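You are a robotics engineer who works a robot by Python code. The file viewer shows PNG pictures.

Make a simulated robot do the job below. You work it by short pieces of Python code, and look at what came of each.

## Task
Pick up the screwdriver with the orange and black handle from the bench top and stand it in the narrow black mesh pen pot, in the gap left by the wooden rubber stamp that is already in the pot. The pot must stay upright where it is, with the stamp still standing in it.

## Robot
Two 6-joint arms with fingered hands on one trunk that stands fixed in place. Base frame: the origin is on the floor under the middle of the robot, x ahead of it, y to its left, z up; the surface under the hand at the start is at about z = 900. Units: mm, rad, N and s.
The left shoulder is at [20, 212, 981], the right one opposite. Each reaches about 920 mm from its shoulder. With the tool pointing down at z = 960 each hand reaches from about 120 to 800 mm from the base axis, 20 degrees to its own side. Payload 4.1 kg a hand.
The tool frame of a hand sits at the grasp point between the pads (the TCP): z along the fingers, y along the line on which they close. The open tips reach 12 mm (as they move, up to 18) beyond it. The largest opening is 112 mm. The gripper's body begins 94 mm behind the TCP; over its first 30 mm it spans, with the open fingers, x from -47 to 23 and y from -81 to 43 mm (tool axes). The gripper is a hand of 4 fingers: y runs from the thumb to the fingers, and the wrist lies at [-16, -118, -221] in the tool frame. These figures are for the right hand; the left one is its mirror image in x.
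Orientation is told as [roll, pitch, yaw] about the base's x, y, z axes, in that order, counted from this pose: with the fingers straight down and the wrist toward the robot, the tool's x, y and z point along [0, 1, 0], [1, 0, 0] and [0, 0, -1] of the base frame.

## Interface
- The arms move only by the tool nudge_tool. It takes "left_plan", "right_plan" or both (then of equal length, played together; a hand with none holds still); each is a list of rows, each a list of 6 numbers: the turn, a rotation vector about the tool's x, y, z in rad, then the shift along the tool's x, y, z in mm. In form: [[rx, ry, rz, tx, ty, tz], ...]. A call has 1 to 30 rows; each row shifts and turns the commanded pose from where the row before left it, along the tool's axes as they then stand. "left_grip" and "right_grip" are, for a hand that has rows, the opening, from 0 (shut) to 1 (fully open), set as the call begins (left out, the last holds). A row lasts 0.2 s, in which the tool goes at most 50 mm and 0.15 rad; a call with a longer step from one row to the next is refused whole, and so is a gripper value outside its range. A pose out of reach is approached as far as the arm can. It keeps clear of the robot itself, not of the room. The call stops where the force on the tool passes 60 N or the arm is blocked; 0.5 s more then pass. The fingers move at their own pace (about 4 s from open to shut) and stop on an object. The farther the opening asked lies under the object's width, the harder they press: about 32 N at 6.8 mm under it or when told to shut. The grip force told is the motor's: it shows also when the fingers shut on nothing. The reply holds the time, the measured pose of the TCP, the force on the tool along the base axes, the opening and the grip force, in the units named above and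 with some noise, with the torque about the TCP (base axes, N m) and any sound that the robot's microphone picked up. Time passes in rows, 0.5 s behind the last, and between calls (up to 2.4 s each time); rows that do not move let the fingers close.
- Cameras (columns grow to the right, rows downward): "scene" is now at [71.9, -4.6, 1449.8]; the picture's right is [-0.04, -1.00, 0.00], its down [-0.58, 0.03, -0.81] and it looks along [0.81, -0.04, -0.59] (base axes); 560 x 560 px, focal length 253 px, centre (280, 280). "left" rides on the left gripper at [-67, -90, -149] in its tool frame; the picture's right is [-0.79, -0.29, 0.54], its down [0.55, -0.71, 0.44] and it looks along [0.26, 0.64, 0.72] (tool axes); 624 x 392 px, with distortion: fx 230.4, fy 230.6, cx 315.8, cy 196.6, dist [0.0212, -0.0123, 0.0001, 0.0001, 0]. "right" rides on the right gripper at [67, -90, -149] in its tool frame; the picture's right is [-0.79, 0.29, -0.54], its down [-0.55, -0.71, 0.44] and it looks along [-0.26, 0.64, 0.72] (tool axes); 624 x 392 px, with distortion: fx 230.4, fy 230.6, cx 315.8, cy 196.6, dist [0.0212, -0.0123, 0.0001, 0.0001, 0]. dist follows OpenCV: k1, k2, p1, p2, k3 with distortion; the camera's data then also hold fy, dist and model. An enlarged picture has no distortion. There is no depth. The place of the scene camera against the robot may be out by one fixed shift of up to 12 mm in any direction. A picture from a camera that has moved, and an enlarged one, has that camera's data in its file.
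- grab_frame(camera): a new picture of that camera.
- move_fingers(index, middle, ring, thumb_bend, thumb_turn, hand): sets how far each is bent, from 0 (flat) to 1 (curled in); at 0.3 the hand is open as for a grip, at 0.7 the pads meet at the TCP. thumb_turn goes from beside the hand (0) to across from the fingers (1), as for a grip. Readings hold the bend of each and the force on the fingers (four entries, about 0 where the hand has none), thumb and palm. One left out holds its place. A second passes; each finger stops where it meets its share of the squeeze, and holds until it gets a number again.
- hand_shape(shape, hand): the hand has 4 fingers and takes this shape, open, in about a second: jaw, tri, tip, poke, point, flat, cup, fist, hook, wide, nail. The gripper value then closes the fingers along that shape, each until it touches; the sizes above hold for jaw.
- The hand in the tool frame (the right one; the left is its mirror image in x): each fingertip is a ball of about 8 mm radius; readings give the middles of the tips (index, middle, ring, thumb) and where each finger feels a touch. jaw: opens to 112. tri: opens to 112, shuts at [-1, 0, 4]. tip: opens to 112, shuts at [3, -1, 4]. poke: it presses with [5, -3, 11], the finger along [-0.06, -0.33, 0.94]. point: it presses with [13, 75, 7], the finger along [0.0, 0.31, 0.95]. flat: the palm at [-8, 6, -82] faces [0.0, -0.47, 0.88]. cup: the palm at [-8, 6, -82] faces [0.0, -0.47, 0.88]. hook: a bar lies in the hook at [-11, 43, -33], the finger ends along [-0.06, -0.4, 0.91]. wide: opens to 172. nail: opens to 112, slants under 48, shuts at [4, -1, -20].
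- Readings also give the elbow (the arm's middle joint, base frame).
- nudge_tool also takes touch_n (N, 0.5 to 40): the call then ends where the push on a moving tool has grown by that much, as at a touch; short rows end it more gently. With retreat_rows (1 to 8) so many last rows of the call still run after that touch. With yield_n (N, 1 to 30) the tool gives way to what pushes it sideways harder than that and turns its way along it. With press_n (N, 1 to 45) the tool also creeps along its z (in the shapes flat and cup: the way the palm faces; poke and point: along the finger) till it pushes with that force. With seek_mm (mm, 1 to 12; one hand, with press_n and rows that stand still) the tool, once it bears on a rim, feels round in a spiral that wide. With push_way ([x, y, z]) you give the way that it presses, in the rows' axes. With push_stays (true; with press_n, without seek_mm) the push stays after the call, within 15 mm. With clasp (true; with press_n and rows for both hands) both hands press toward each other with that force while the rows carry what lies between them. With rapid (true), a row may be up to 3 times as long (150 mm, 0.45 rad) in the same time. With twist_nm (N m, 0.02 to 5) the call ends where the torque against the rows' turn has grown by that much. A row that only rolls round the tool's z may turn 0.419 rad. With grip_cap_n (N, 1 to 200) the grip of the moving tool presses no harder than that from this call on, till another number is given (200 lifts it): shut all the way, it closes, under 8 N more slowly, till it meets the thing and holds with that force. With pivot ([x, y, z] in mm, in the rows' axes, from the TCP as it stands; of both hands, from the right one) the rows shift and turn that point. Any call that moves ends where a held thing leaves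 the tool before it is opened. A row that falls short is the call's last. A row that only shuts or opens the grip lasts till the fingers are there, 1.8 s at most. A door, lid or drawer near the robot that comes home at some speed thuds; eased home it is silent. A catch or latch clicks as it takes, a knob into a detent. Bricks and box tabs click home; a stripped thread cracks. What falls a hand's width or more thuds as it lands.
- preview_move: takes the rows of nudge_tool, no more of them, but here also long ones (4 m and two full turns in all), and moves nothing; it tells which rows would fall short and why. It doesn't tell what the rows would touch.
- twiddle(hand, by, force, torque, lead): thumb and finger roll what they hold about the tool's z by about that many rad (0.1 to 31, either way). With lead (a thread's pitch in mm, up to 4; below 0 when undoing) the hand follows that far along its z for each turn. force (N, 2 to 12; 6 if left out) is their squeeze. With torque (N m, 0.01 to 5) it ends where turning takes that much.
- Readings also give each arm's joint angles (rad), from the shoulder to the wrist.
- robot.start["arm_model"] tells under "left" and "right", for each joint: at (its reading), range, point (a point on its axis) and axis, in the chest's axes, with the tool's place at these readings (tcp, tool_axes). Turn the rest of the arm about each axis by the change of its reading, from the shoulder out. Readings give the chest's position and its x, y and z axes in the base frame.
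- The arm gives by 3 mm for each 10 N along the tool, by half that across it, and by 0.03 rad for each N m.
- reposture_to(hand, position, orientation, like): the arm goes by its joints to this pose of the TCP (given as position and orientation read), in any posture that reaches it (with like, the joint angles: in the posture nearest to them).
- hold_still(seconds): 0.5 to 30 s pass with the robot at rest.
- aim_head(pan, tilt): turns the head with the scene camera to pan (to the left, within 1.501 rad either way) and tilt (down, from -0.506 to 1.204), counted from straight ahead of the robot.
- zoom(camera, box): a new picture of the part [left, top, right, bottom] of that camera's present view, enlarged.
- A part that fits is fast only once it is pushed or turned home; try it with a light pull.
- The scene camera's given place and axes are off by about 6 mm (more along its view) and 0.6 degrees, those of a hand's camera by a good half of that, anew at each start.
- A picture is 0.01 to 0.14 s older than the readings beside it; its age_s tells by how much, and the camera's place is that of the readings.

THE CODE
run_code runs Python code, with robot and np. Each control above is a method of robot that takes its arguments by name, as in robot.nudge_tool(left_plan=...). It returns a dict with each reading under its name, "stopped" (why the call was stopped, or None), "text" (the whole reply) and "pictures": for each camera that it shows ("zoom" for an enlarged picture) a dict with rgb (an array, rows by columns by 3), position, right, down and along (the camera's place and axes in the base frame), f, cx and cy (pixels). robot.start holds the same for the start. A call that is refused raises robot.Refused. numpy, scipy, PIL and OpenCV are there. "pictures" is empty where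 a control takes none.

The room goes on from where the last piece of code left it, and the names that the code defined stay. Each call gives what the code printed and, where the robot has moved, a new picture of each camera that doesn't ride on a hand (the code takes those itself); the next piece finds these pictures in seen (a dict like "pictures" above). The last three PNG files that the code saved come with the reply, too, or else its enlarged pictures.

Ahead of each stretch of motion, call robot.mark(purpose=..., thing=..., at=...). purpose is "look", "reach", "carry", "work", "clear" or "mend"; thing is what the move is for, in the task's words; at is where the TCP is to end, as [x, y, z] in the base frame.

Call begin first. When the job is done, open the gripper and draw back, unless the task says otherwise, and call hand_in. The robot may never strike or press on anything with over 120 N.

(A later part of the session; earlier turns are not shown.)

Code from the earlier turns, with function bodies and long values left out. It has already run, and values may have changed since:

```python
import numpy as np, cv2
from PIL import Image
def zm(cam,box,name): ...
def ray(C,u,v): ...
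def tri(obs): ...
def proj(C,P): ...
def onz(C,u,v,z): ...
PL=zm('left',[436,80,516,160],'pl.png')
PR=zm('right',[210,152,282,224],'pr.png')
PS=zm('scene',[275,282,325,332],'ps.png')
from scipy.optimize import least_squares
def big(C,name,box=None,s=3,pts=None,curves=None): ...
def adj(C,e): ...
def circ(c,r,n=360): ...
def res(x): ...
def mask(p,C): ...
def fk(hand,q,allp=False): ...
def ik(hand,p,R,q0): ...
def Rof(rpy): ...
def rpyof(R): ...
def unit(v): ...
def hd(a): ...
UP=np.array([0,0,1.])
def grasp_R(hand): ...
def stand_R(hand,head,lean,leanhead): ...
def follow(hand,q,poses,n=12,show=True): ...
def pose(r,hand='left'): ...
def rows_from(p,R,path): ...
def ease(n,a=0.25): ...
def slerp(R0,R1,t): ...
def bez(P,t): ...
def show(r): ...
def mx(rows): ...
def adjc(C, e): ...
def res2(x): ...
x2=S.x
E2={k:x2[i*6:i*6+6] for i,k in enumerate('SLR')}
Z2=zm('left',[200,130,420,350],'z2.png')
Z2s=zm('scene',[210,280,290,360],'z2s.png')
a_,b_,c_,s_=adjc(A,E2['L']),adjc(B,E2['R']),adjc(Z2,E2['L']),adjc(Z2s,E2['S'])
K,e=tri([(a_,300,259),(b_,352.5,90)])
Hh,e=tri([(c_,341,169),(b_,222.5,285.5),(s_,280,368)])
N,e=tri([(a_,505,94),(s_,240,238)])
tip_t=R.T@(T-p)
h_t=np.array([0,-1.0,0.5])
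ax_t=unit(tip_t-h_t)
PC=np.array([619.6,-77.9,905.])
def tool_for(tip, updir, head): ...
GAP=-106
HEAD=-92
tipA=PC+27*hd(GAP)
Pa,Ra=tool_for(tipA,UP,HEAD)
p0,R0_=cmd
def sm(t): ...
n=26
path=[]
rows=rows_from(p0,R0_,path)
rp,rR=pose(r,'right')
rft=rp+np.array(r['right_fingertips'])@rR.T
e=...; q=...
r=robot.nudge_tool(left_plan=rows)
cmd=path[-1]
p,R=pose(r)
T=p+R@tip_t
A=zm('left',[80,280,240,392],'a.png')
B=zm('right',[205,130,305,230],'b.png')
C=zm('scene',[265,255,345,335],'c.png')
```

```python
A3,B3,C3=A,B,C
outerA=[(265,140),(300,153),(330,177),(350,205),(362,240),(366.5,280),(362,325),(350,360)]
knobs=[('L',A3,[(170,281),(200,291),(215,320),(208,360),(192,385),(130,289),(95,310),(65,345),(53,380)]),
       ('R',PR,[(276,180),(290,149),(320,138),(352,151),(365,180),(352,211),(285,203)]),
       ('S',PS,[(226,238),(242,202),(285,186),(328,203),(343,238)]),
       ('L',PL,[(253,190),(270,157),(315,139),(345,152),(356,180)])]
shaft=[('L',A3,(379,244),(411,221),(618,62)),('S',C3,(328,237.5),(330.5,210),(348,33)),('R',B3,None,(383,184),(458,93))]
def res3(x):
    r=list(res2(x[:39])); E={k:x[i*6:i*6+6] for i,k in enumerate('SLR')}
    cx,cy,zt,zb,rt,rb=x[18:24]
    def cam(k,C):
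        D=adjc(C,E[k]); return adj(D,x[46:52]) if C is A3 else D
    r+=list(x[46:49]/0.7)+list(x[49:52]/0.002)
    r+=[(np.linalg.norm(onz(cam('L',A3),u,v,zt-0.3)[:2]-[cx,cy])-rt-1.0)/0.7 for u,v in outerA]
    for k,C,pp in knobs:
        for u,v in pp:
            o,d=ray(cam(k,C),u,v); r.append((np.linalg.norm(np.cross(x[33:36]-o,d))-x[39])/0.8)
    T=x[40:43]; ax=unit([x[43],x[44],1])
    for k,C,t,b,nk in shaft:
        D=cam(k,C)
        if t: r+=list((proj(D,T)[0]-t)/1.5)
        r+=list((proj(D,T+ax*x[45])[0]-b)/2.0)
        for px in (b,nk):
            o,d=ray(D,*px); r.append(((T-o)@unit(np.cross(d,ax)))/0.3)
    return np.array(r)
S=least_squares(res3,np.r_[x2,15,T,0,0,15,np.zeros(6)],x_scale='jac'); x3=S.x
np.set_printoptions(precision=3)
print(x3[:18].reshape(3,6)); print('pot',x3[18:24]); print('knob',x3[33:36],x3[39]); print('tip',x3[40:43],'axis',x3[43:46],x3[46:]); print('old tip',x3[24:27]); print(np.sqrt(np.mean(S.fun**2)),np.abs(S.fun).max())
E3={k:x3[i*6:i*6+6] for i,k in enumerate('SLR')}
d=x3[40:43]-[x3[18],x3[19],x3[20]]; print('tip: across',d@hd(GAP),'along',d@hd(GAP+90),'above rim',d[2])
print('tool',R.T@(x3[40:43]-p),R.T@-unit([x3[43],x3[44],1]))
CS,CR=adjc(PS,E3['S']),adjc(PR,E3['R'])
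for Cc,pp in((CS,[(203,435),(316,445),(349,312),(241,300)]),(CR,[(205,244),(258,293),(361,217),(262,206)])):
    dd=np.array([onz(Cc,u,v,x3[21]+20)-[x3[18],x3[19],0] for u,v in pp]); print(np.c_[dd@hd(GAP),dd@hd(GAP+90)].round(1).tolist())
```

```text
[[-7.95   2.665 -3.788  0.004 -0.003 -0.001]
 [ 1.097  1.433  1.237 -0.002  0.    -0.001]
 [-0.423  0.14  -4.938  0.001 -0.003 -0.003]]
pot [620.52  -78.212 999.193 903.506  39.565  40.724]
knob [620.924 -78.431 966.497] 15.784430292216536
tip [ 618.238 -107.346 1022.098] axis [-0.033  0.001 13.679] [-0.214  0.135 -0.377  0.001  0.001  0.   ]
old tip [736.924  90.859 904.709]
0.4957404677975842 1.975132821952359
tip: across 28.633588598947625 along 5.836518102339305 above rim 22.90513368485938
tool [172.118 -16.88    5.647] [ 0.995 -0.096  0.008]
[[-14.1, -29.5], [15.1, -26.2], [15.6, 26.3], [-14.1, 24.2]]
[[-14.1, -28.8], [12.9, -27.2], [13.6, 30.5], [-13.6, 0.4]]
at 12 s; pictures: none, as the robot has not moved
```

```python
T=x3[40:43]; axu=unit([x3[43],x3[44],1])
for k,Cc,t,b,nk in shaft:
    o,d=ray(adjc(Cc,E3[k]),*nk); s=np.linalg.lstsq(np.stack([axu,-d],1),o-T,rcond=None)[0]; print(k,'collar outline at',s[0].round(1),'view down',np.degrees(np.arcsin(-d[2])).round())
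PC=np.array([x3[18],x3[19],905.5])
p0,R0_=cmd
tip_t=R0_.T@(T-p0); ax_t=R0_.T@-axu
def lean(a): return UP*np.cos(np.radians(a))+hd(GAP)*np.sin(np.radians(a))
tipB=PC+21.5*hd(GAP)+UP*7
Pb,Rb=tool_for(tipB,lean(7.5),HEAD)
path=[]
for t in ease(10,0.35):
    RR=slerp(R0_,Rb,t); tp=bez([T,PC+25.5*hd(GAP)+UP*70,tipB],t); path.append((tp-RR@tip_t,RR))
rows=rows_from(p0,R0_,path); print(mx(rows),Pb)
robot.mark(purpose='carry',thing='screwdriver with the orange and black handle',at=(Pb-UP*7).tolist())
r=robot.nudge_tool(left_plan=rows); show(r); cmd=path[-1]
def look(tag=''):
    global A,B,C
    p,R=pose(r); T=p+R@tip_t; print('tip',T)
    out=[]
    for cam,box,k,nm in (('left',[100,250,300,392],'L','a'),('right',[205,135,295,225],'R','b'),('scene',[268,268,338,338],'S','c')):
        X=robot.zoom(camera=cam,box=box)['pictures']['zoom']; out.append(X)
        Y=adjc(X,E3[k]); big(Y,nm+'.png',s=2,pts=proj(Y,[T]),curves=[(proj(Y,circ([PC[0],PC[1],999.2],39.5)),(0,255,0))])
    A,B,C=out
look()
```

```text
L collar outline at 95.1 view down 37.0
S collar outline at 96.3 view down 31.0
R collar outline at 92.1 view down 43.0
(np.float64(0.019308266535330132), np.float64(18.17274991825845)) [ 609.019 -116.78  1084.038]
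stopped None
time: 14.4
left_position: [609.8, -116.1, 1083.7]
left_orientation: [-1.437, -0.124, -0.047]
left_wrist_force: [0.2, 0.9, -0.7]
left_torque: [0.02, 0.0, -0.04]
left_gripper_width: 21.8
left_grip_force: 32.1
left_shape: jaw
left_bend: [0.63, 0.62, 0.64, 0.59, 1.0]
left_finger forces: [16.8, 11.3, 5.1, 0.0, 30.6, 0.0]
left_fingertips: [[-8.9, 16.7, 3.4], [10.4, 19.3, 4.2], [30.5, 17.6, -0.4], [0.1, -21.6, 2.8]]
left_touch: [[-5.7, 14.0, 4.5], [10.5, 13.6, 4.5], [29.2, 11.8, 0.0], [-0.5, -16.5, 1.4]]
left_joint angles: [-0.232, 0.761, 0.0, 1.428, 1.845, 0.682, -0.988]
left_elbow: [297.0, 236.4, 1233.5]
left joints allow a turn about the tool's z of: [1.745, -0.175]
tip [615.086 -98.808 912.091]
at 14 s; pictures: scene, a.png, b.png, c.png
```

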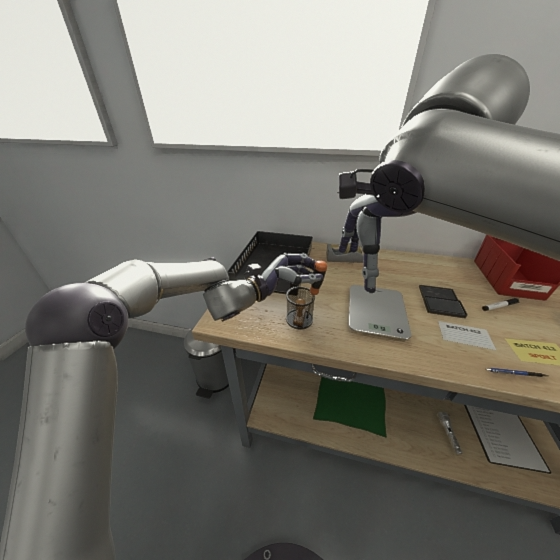

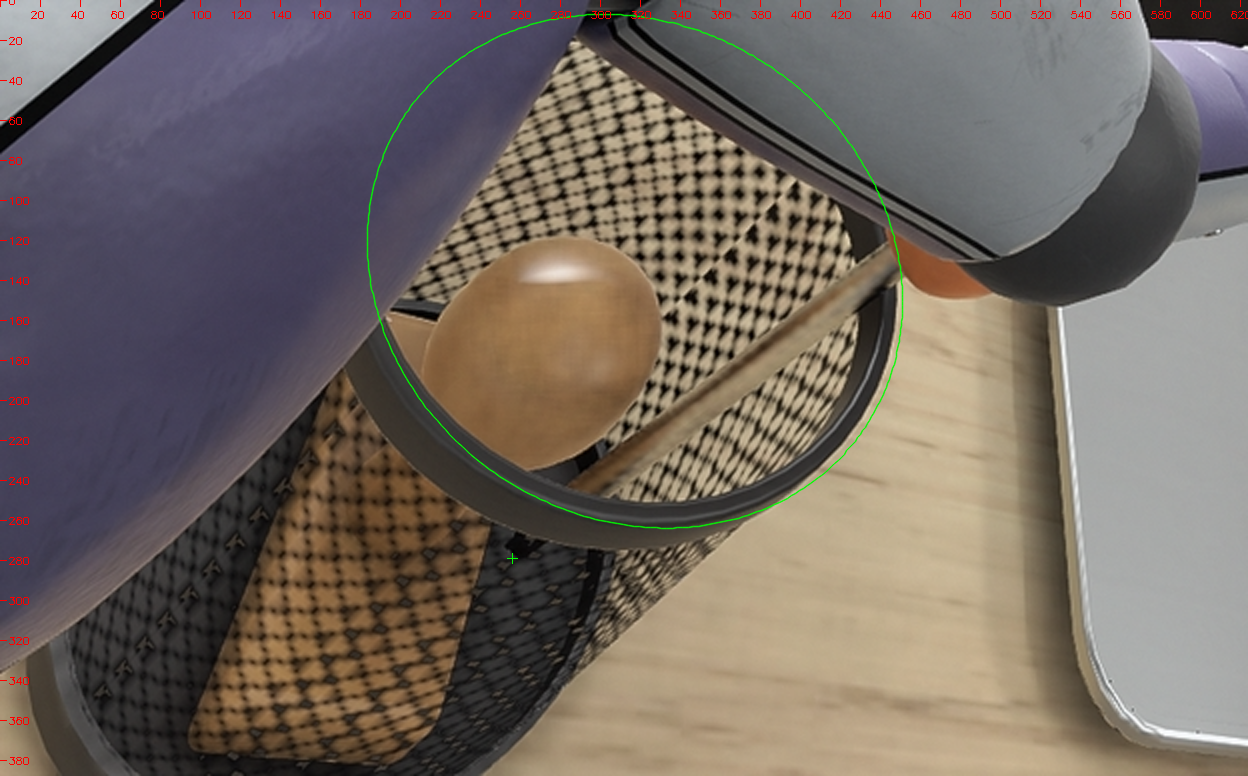

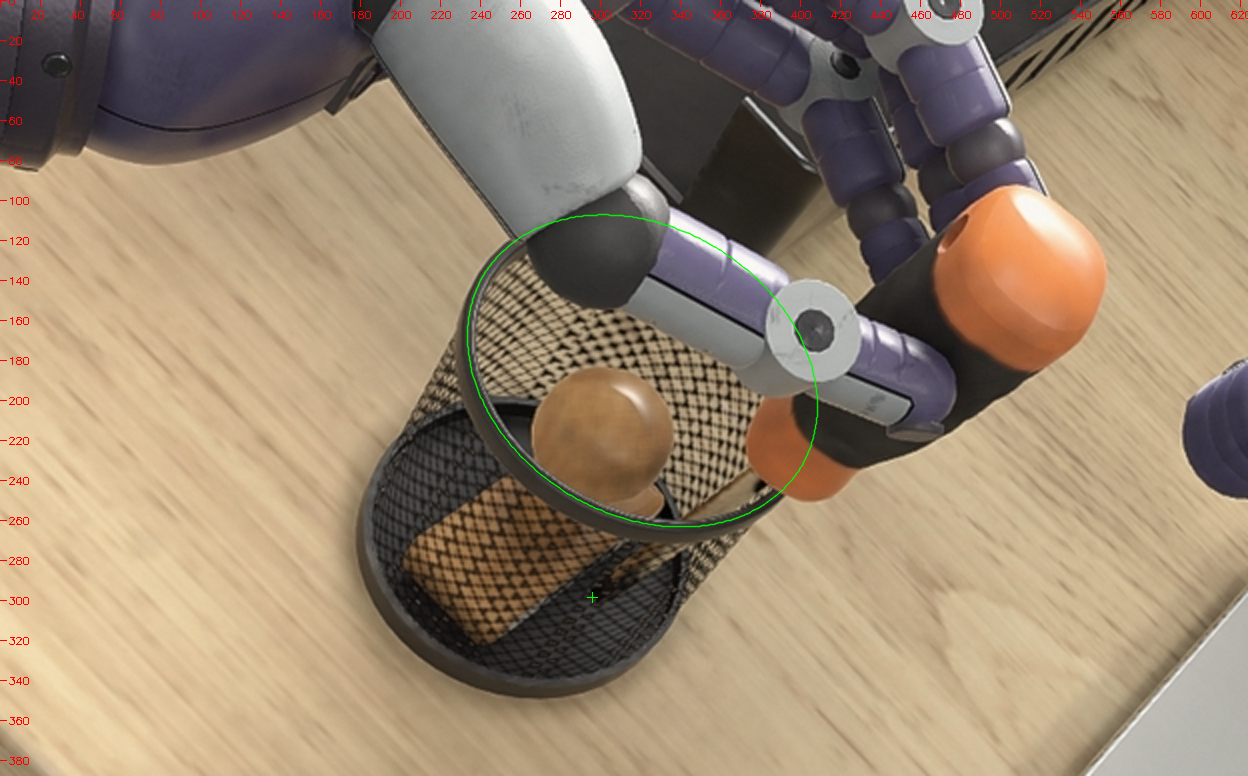

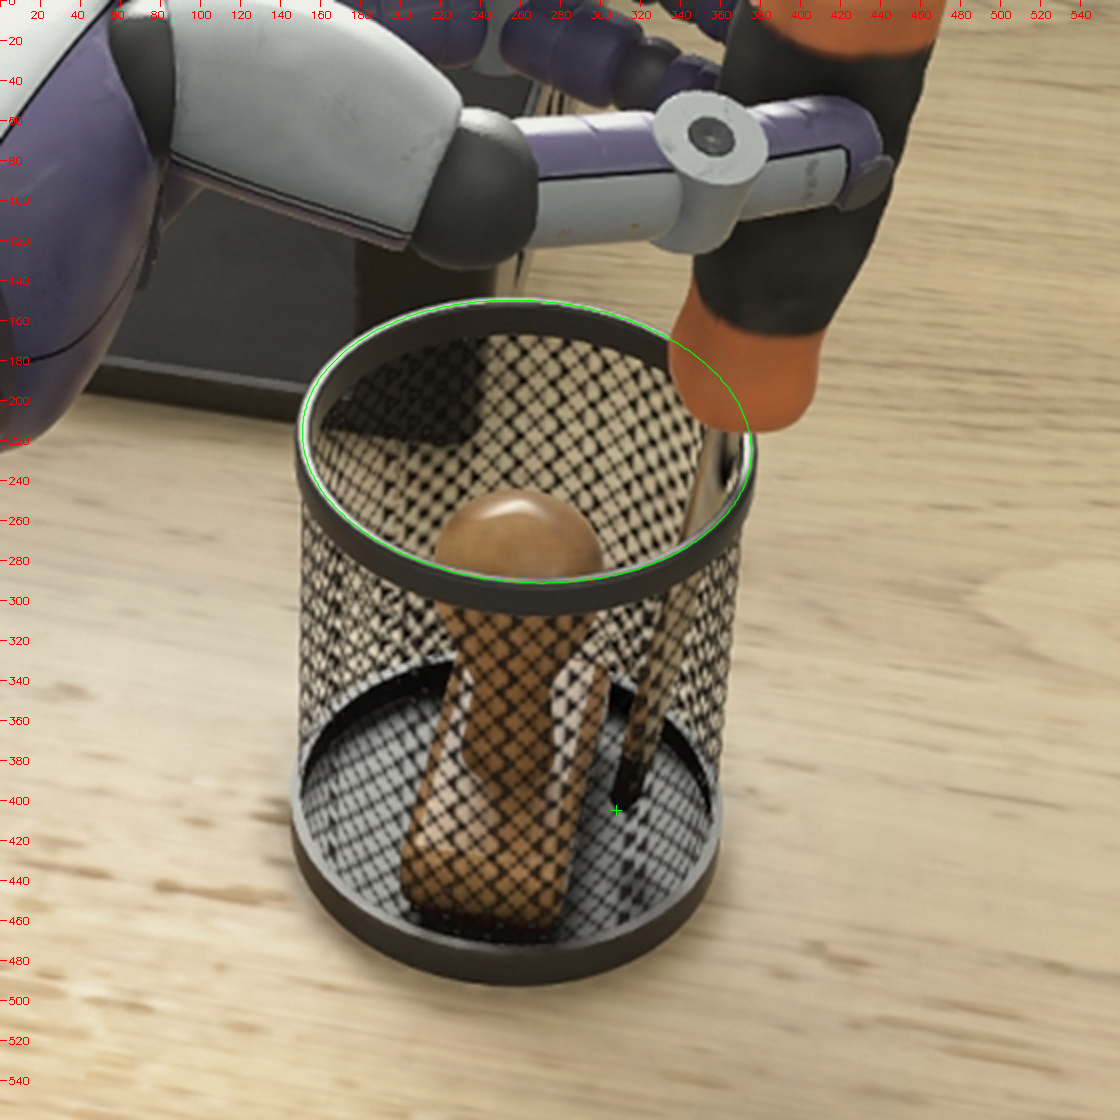

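```python
A4,B4,C4=A,B,C
ridge4=[(186,168),(205,205),(235,232),(280,251),(330,257),(375,251),(410,230),(435,195),(444,160)]
knob4=[(280,118),(315,131),(330,165),(315,208),(275,233),(212,185),(235,137)]
p3,R3=Pa,Ra; p4,R4=pose(r)
def res4(x):
    rr=list(res3(x[:52])); E={k:x[i*6:i*6+6] for i,k in enumerate('SLR')}
    cx,cy,zt,zb,rt,rb=x[18:24]
    a=adj(adjc(A4,E['L']),x[57:63]); c=adjc(C4,E['S'])
    rr+=list(x[57:60]/0.7)+list(x[60:63]/0.002)
    rr+=[(np.linalg.norm(onz(a,u,v,zt)[:2]-[cx,cy])-rt)/0.6 for u,v in ridge4]
    for u,v in knob4:
        o,d=ray(a,u,v); rr.append((np.linalg.norm(np.cross(x[33:36]-o,d))-x[39])/0.8)
    T=x[52:55]; ax=unit([x[55],x[56],1])
    for D,t,nk in ((a,(255,277),(448,130)),(c,(311,405),(360,216))):
        rr+=list((proj(D,T)[0]-t)/2.0); o,d=ray(D,*nk); rr.append(((T-o)@unit(np.cross(d,ax)))/0.3)
    rr+=list((p4+R4@R3.T@(x[40:43]-p3)-T)/0.8)
    return np.array(rr)
S=least_squares(res4,np.r_[x3,615,-99,912,-0.03,-0.12,np.zeros(6)],x_scale='jac'); x4=S.x
print('pot',x4[18:24]); print('knob',x4[33:36],x4[39]); print(np.sqrt(np.mean(S.fun**2)),np.abs(S.fun).max())
T4=x4[52:55]; ax4=unit([x4[55],x4[56],1]); c=np.r_[x4[18:20],x4[21]]
for P in (T4,T4+ax4*(x4[20]-T4[2])/ax4[2]):
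    d=P-c; print(P,'across %.1f along %.1f above bench %.1f'%(d@hd(GAP),d@hd(GAP+90),d[2]))
print('tilt',np.degrees(np.arccos(ax4[2])))
```

```text
pot [621.007 -77.972 998.46  902.758  39.627  40.788]
knob [621.127 -78.179 966.07 ] 15.824497561291867
0.5096828927344221 1.9442456324196384
[614.964 -99.313 911.906] across 22.2 along 0.1 above bench 9.1
[ 611.674 -109.708  998.46 ] across 33.1 along -0.2 above bench 95.7
tilt 7.179922851170757
at 14 s; pictures: none, as the robot has not moved
```

```python
p0,R0_=cmd
_,Rc=tool_for(tipB,lean(8.5),HEAD)
path=[]
for k,dz in enumerate([2,4,5,6,7,8,9,10,11]):
    t=min(1,dz/5); RR=slerp(R0_,Rc,t); tp=tipB-0.7*t*hd(GAP)-UP*dz; path.append((tp-RR@tip_t,RR))
robot.mark(purpose='carry',thing='screwdriver with the orange and black handle',at=path[4][0].tolist())
r=robot.nudge_tool(left_plan=rows_from(p0,R0_,path),touch_n=2.0); show(r)
E3={k:x4[i*6:i*6+6] for i,k in enumerate('SLR')}; PC[:2]=x4[18:20]
look()
```

```text
stopped stopped in row 8 (left hand): the force on the tool changed by as much as was asked; the commanded pose now lies on the row's line, as far along as the tool got
time: 16.5
left_position: [609.1, -118.1, 1077.6]
left_orientation: [-1.42, -0.132, -0.048]
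left_wrist_force: [0.0, -0.1, 0.6]
left_torque: [0.03, 0.02, 0.01]
left_gripper_width: 21.8
left_grip_force: 32.4
left_shape: jaw
left_bend: [0.63, 0.62, 0.64, 0.59, 1.0]
left_finger forces: [17.3, 12.4, 4.9, 0.0, 31.0, 0.0]
left_fingertips: [[-8.9, 16.7, 3.4], [10.4, 19.3, 4.2], [30.5, 17.6, -0.4], [0.1, -21.6, 2.8]]
left_touch: [[-6.6, 14.2, 3.5], [10.7, 14.8, 5.2], [28.3, 12.2, 0.9], [0.3, -16.9, 1.8]]
left_joint angles: [-0.23, 0.77, 0.0, 1.431, 1.854, 0.681, -1.019]
left_elbow: [298.1, 231.0, 1230.3]
left joints allow a turn about the tool's z of: [1.745, -0.175]
stopped in row 8 (left hand): the force on the tool changed by as much as was asked; the commanded pose now lies on the row's line, as far along as the tool got
tip [615.871 -97.979 906.352]
at 16 s; pictures: scene, a.png, b.png, c.png
```

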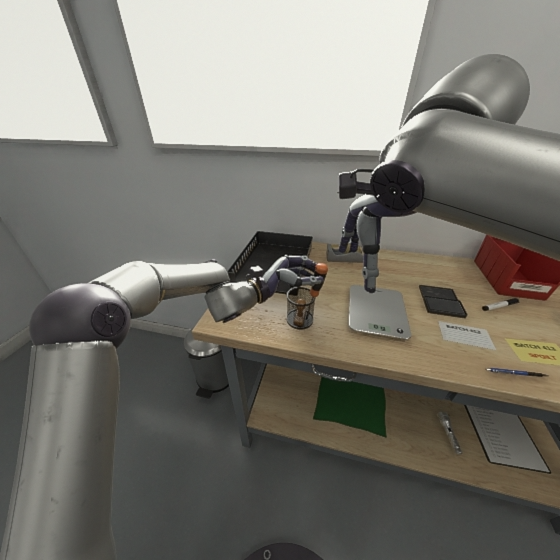

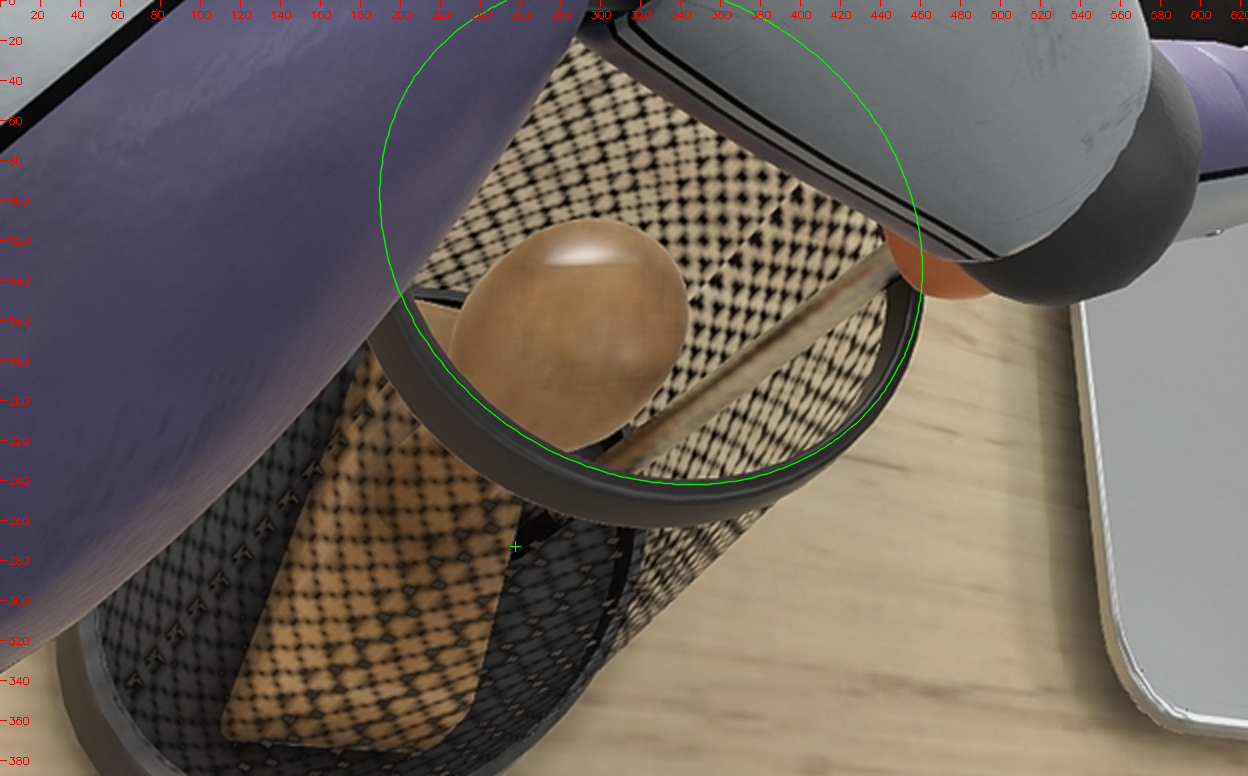

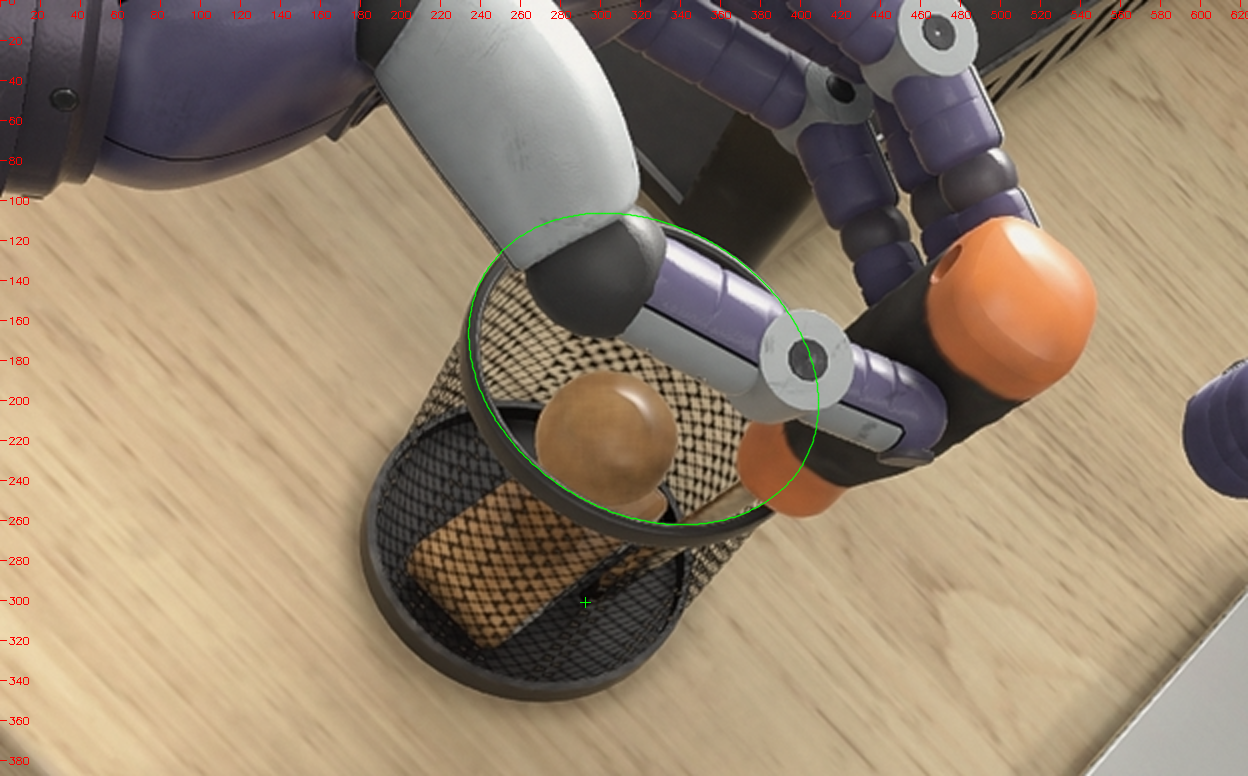

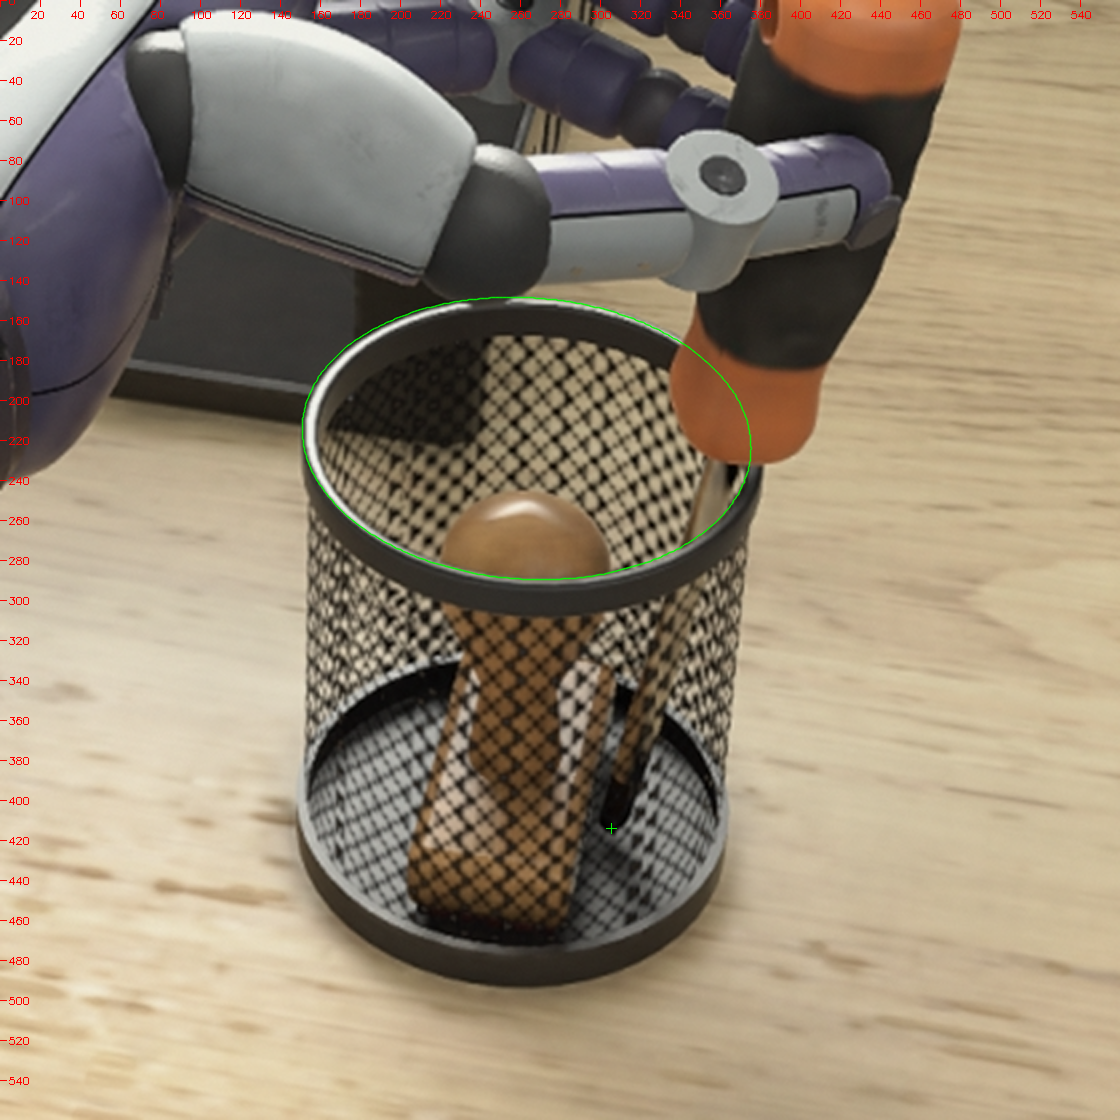

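```python
p,R=pose(r)
robot.mark(purpose='clear',thing='screwdriver with the orange and black handle',at=p.tolist())
r=robot.nudge_tool(left_plan=[[0]*6],left_grip=0.62); show(r)
look()
```

```text
stopped None
time: 18.0
left_position: [609.1, -118.1, 1077.5]
left_orientation: [-1.42, -0.132, -0.048]
left_wrist_force: [0.6, -0.4, 0.1]
left_mean force: [-0.08, 0.01, 0.3]
left_torque: [0.0, 0.02, 0.0]
left_gripper_width: 69.0
left_grip_force: 0.0
left_shape: jaw
left_bend: [0.46, 0.46, 0.45, 0.45, 0.99]
left_finger forces: [0.0, 0.0, 0.0, 0.0, 0.0, 0.0]
left_fingertips: [[-10.0, 42.3, 4.4], [10.7, 42.4, 4.3], [32.1, 42.8, -0.1], [-0.4, -43.9, 4.1]]
left_joint angles: [-0.23, 0.77, 0.0, 1.431, 1.854, 0.681, -1.019]
left_elbow: [298.1, 231.0, 1230.3]
left joints allow a turn about the tool's z of: [1.745, -0.175]
tip [615.871 -97.979 906.252]
at 18 s; pictures: scene, a.png, b.png, c.png
```

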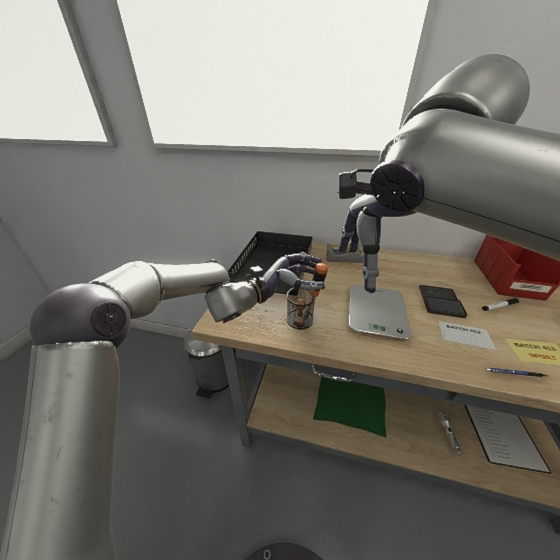

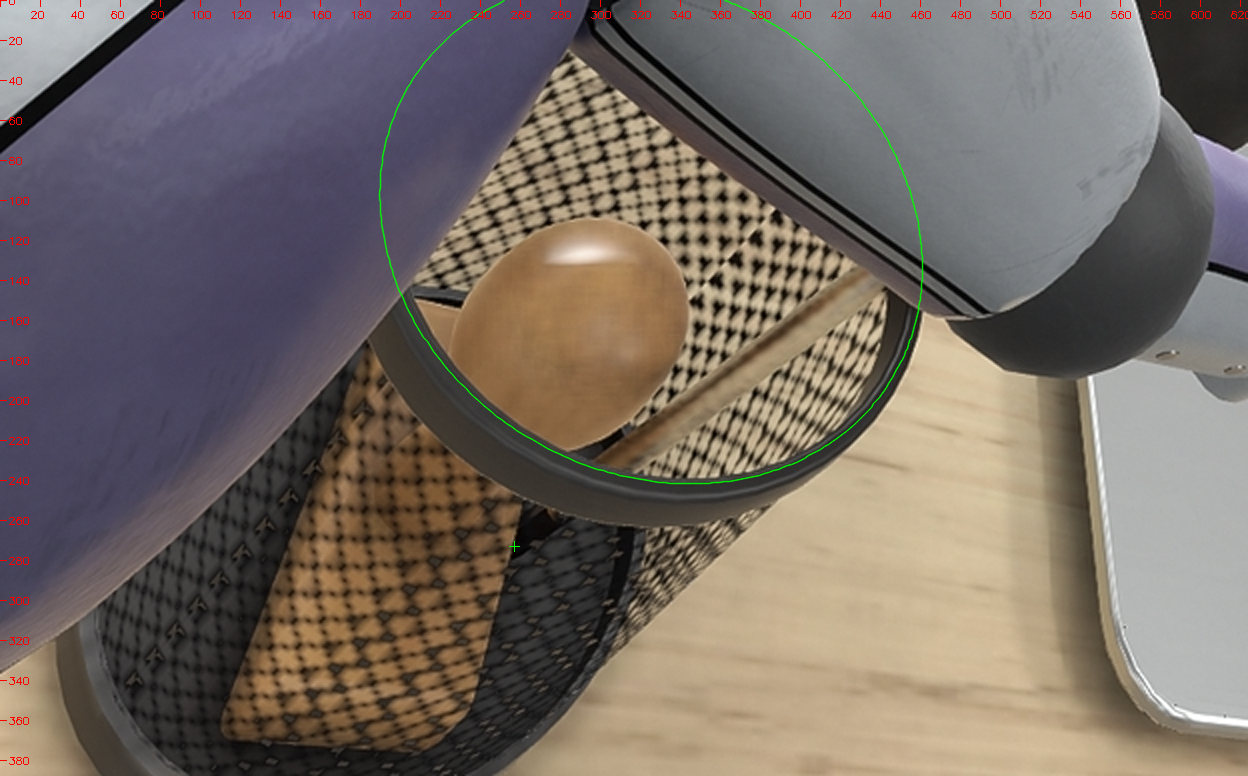

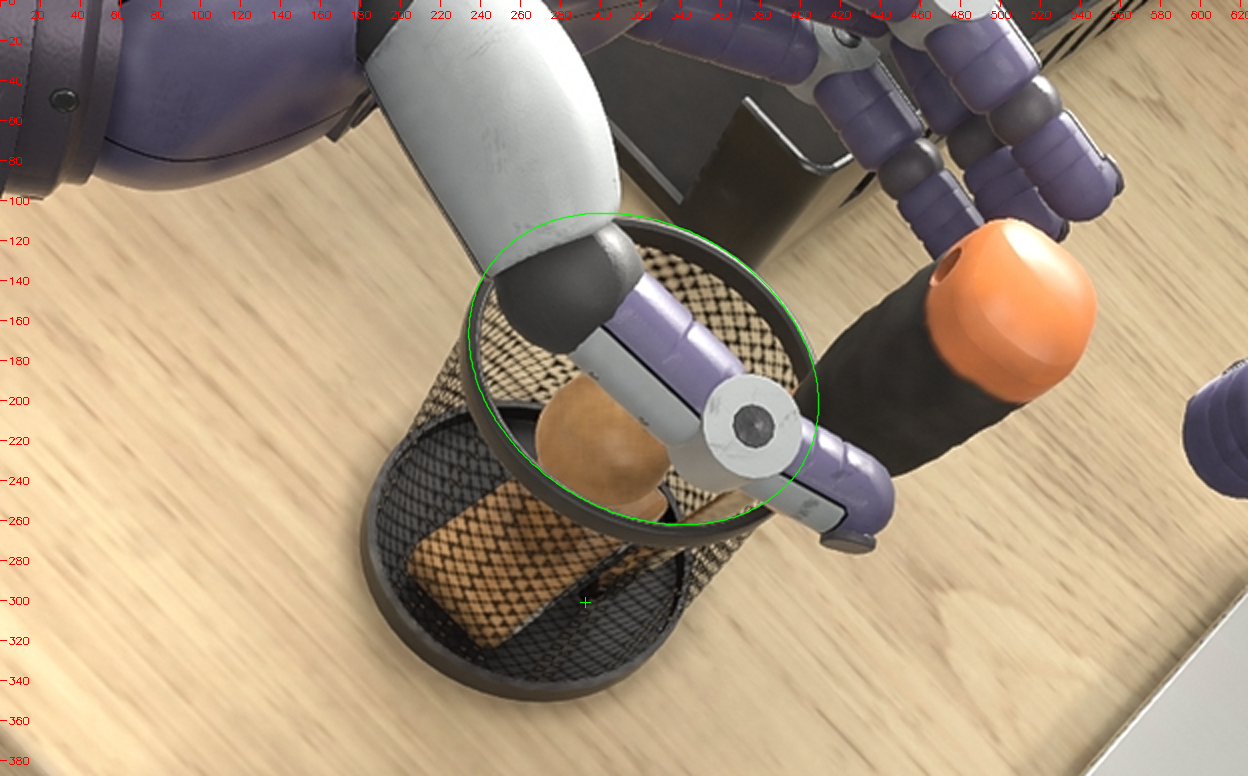

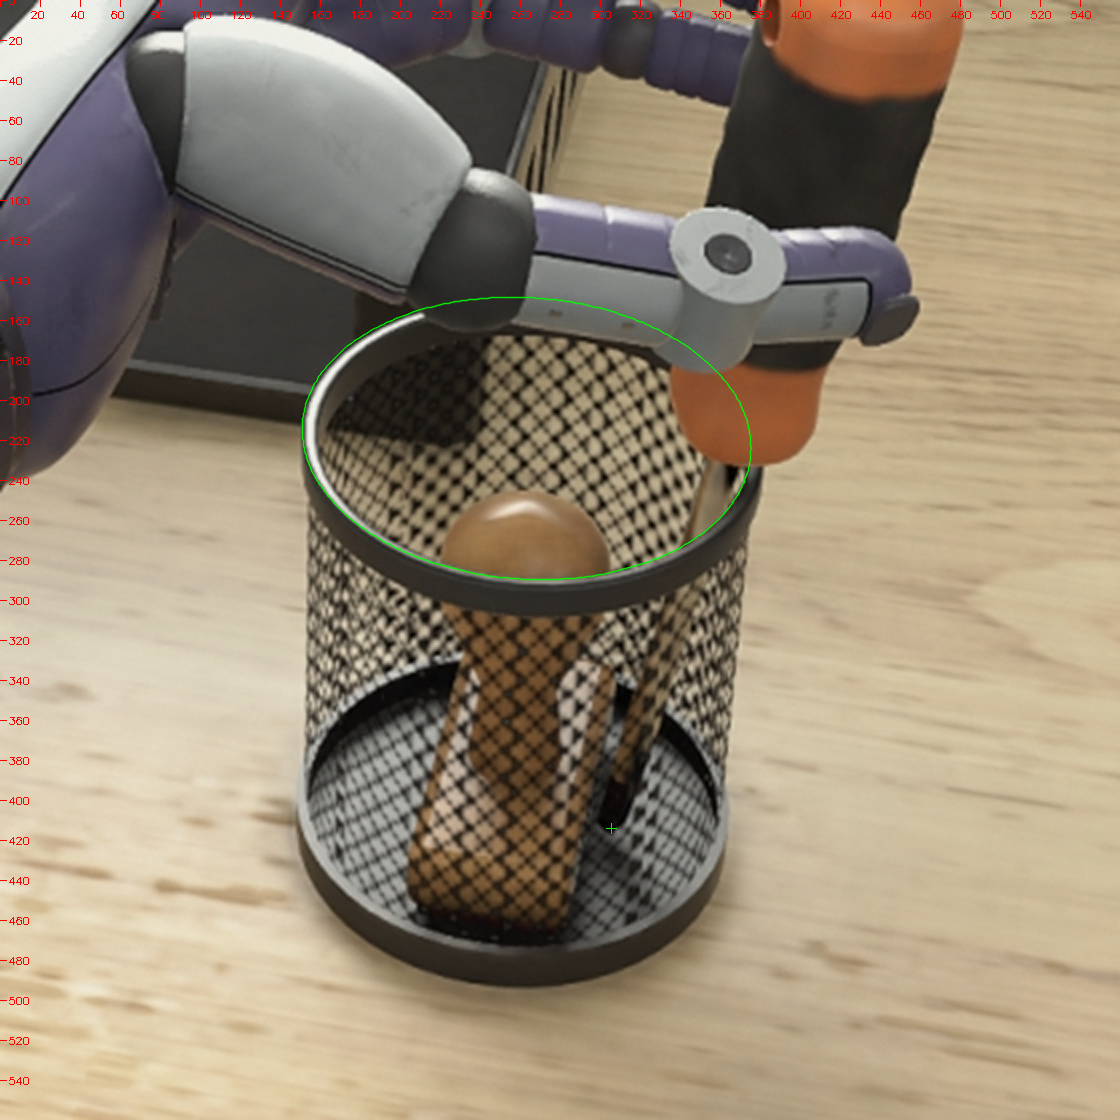

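```python
p,R=pose(r)
Pe=p-R[:,2]*140+UP*55
path=[(bez([p,p-R[:,2]*70,Pe],t),R) for t in ease(8,0.4)]
rows=rows_from(p,R,path); pv=robot.preview_move(left_plan=rows)['text']; print(pv,mx(rows))
Cprev=C
if 'every row is in reach' in pv:
    robot.mark(purpose='clear',thing='screwdriver with the orange and black handle',at=Pe.tolist())
    r=robot.nudge_tool(left_plan=rows,left_grip=1.0); show(r)
Cn=robot.zoom(camera='scene',box=[268,268,338,338])['pictures']['zoom']
Image.fromarray(np.hstack([Cprev['rgb'],Cn['rgb']])).save('cmp.png')
F1=zm('scene',[255,250,345,340],'f1.png'); F2=zm('right',[205,135,305,225],'f2.png')
```

```text
every row is in reach
left fingertips at the last pose, as now bent (base frame): [[653.0, 12.0, 1169.0], [656.0, 14.0, 1148.0], [660.0, 22.0, 1128.0], [569.0, 18.0, 1148.0]] (np.float64(0.0), np.float64(34.00603196453439))
stopped None
time: 20.1
left_position: [612.4, 20.1, 1153.3]
left_orientation: [-1.42, -0.132, -0.048]
left_wrist_force: [0.3, -0.8, -0.1]
left_torque: [0.04, 0.01, 0.02]
left_gripper_width: 105.2
left_grip_force: 0.0
left_shape: jaw
left_bend: [0.31, 0.3, 0.3, 0.34, 0.97]
left_finger forces: [0.0, 0.0, 0.0, 0.1, 0.0, 0.0]
left_fingertips: [[-12.0, 62.9, 4.1], [10.7, 64.3, 4.0], [34.3, 64.5, 0.6], [-0.6, -64.6, 2.8]]
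left_joint angles: [-0.072, 0.564, 0.0, 1.353, 1.449, 0.801, -0.579]
left_elbow: [247.8, 299.3, 1263.4]
left joints allow a turn about the tool's z of: [1.571, -1.571]
f1.png 6.22 times; it has an f, cx and cy of its own {'position': array([  71.9,   -4.6, 1449.8]), 'right': array([-0.045, -0.999,  0.   ]), 'down': array([-0.585,  0.026, -0.811]), 'along': array([ 0.81 , -0.036, -0.585]), 'f': 1572.5, 'cx': 155.6, 'cy': 186.7, 'age_s': 0.02} (560, 560, 3)
f2.png 4.33 times; it has an f, cx and cy of its own {'position': array([ 348.2,  -81.9, 1362.6]), 'right': array([ 0.285, -0.792,  0.539]), 'down': array([-0.71 , -0.553, -0.437]), 'along': array([ 0.644, -0.258, -0.72 ]), 'f': 996.9, 'cx': 573.8, 'cy': 265.7, 'age_s': 0.039} (388, 624, 3)
at 22 s; pictures: scene, cmp.png, f1.png, f2.png
```

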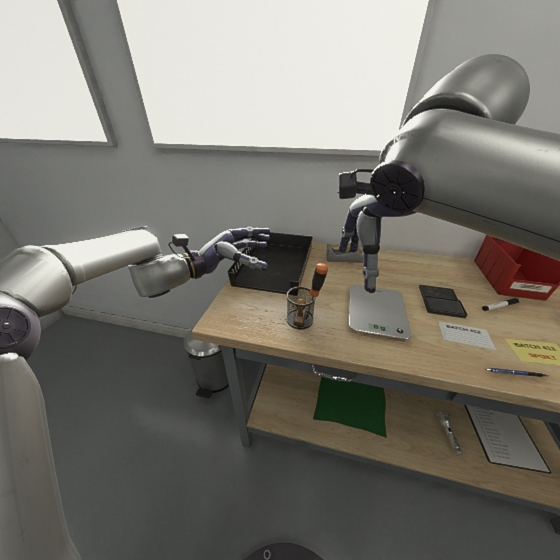

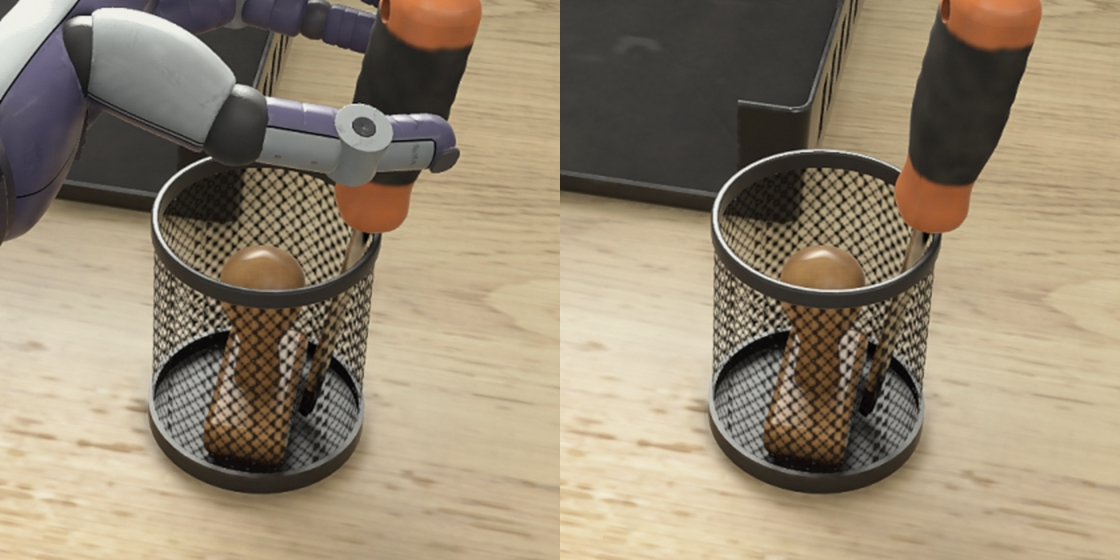

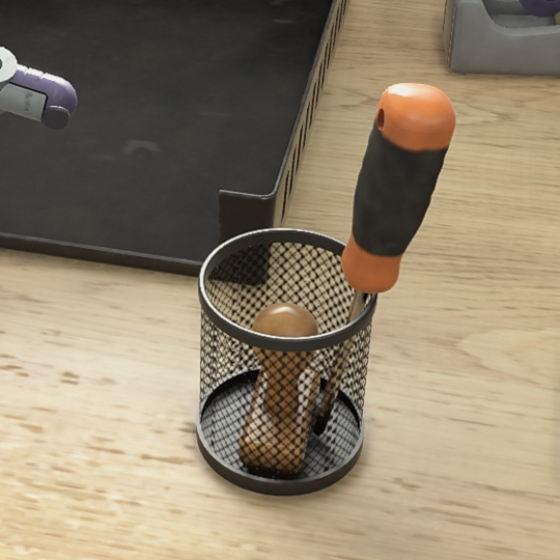

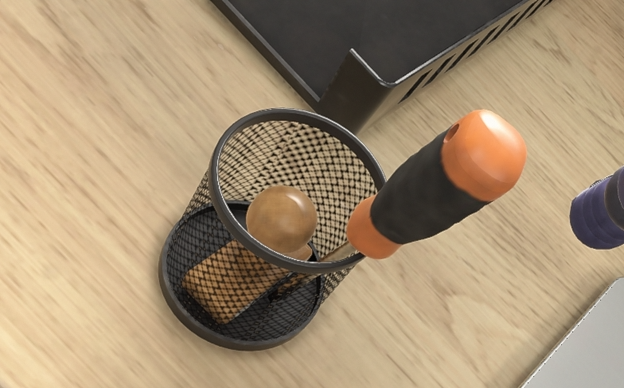

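Request:
hand_in()

```text
Handed in.
```

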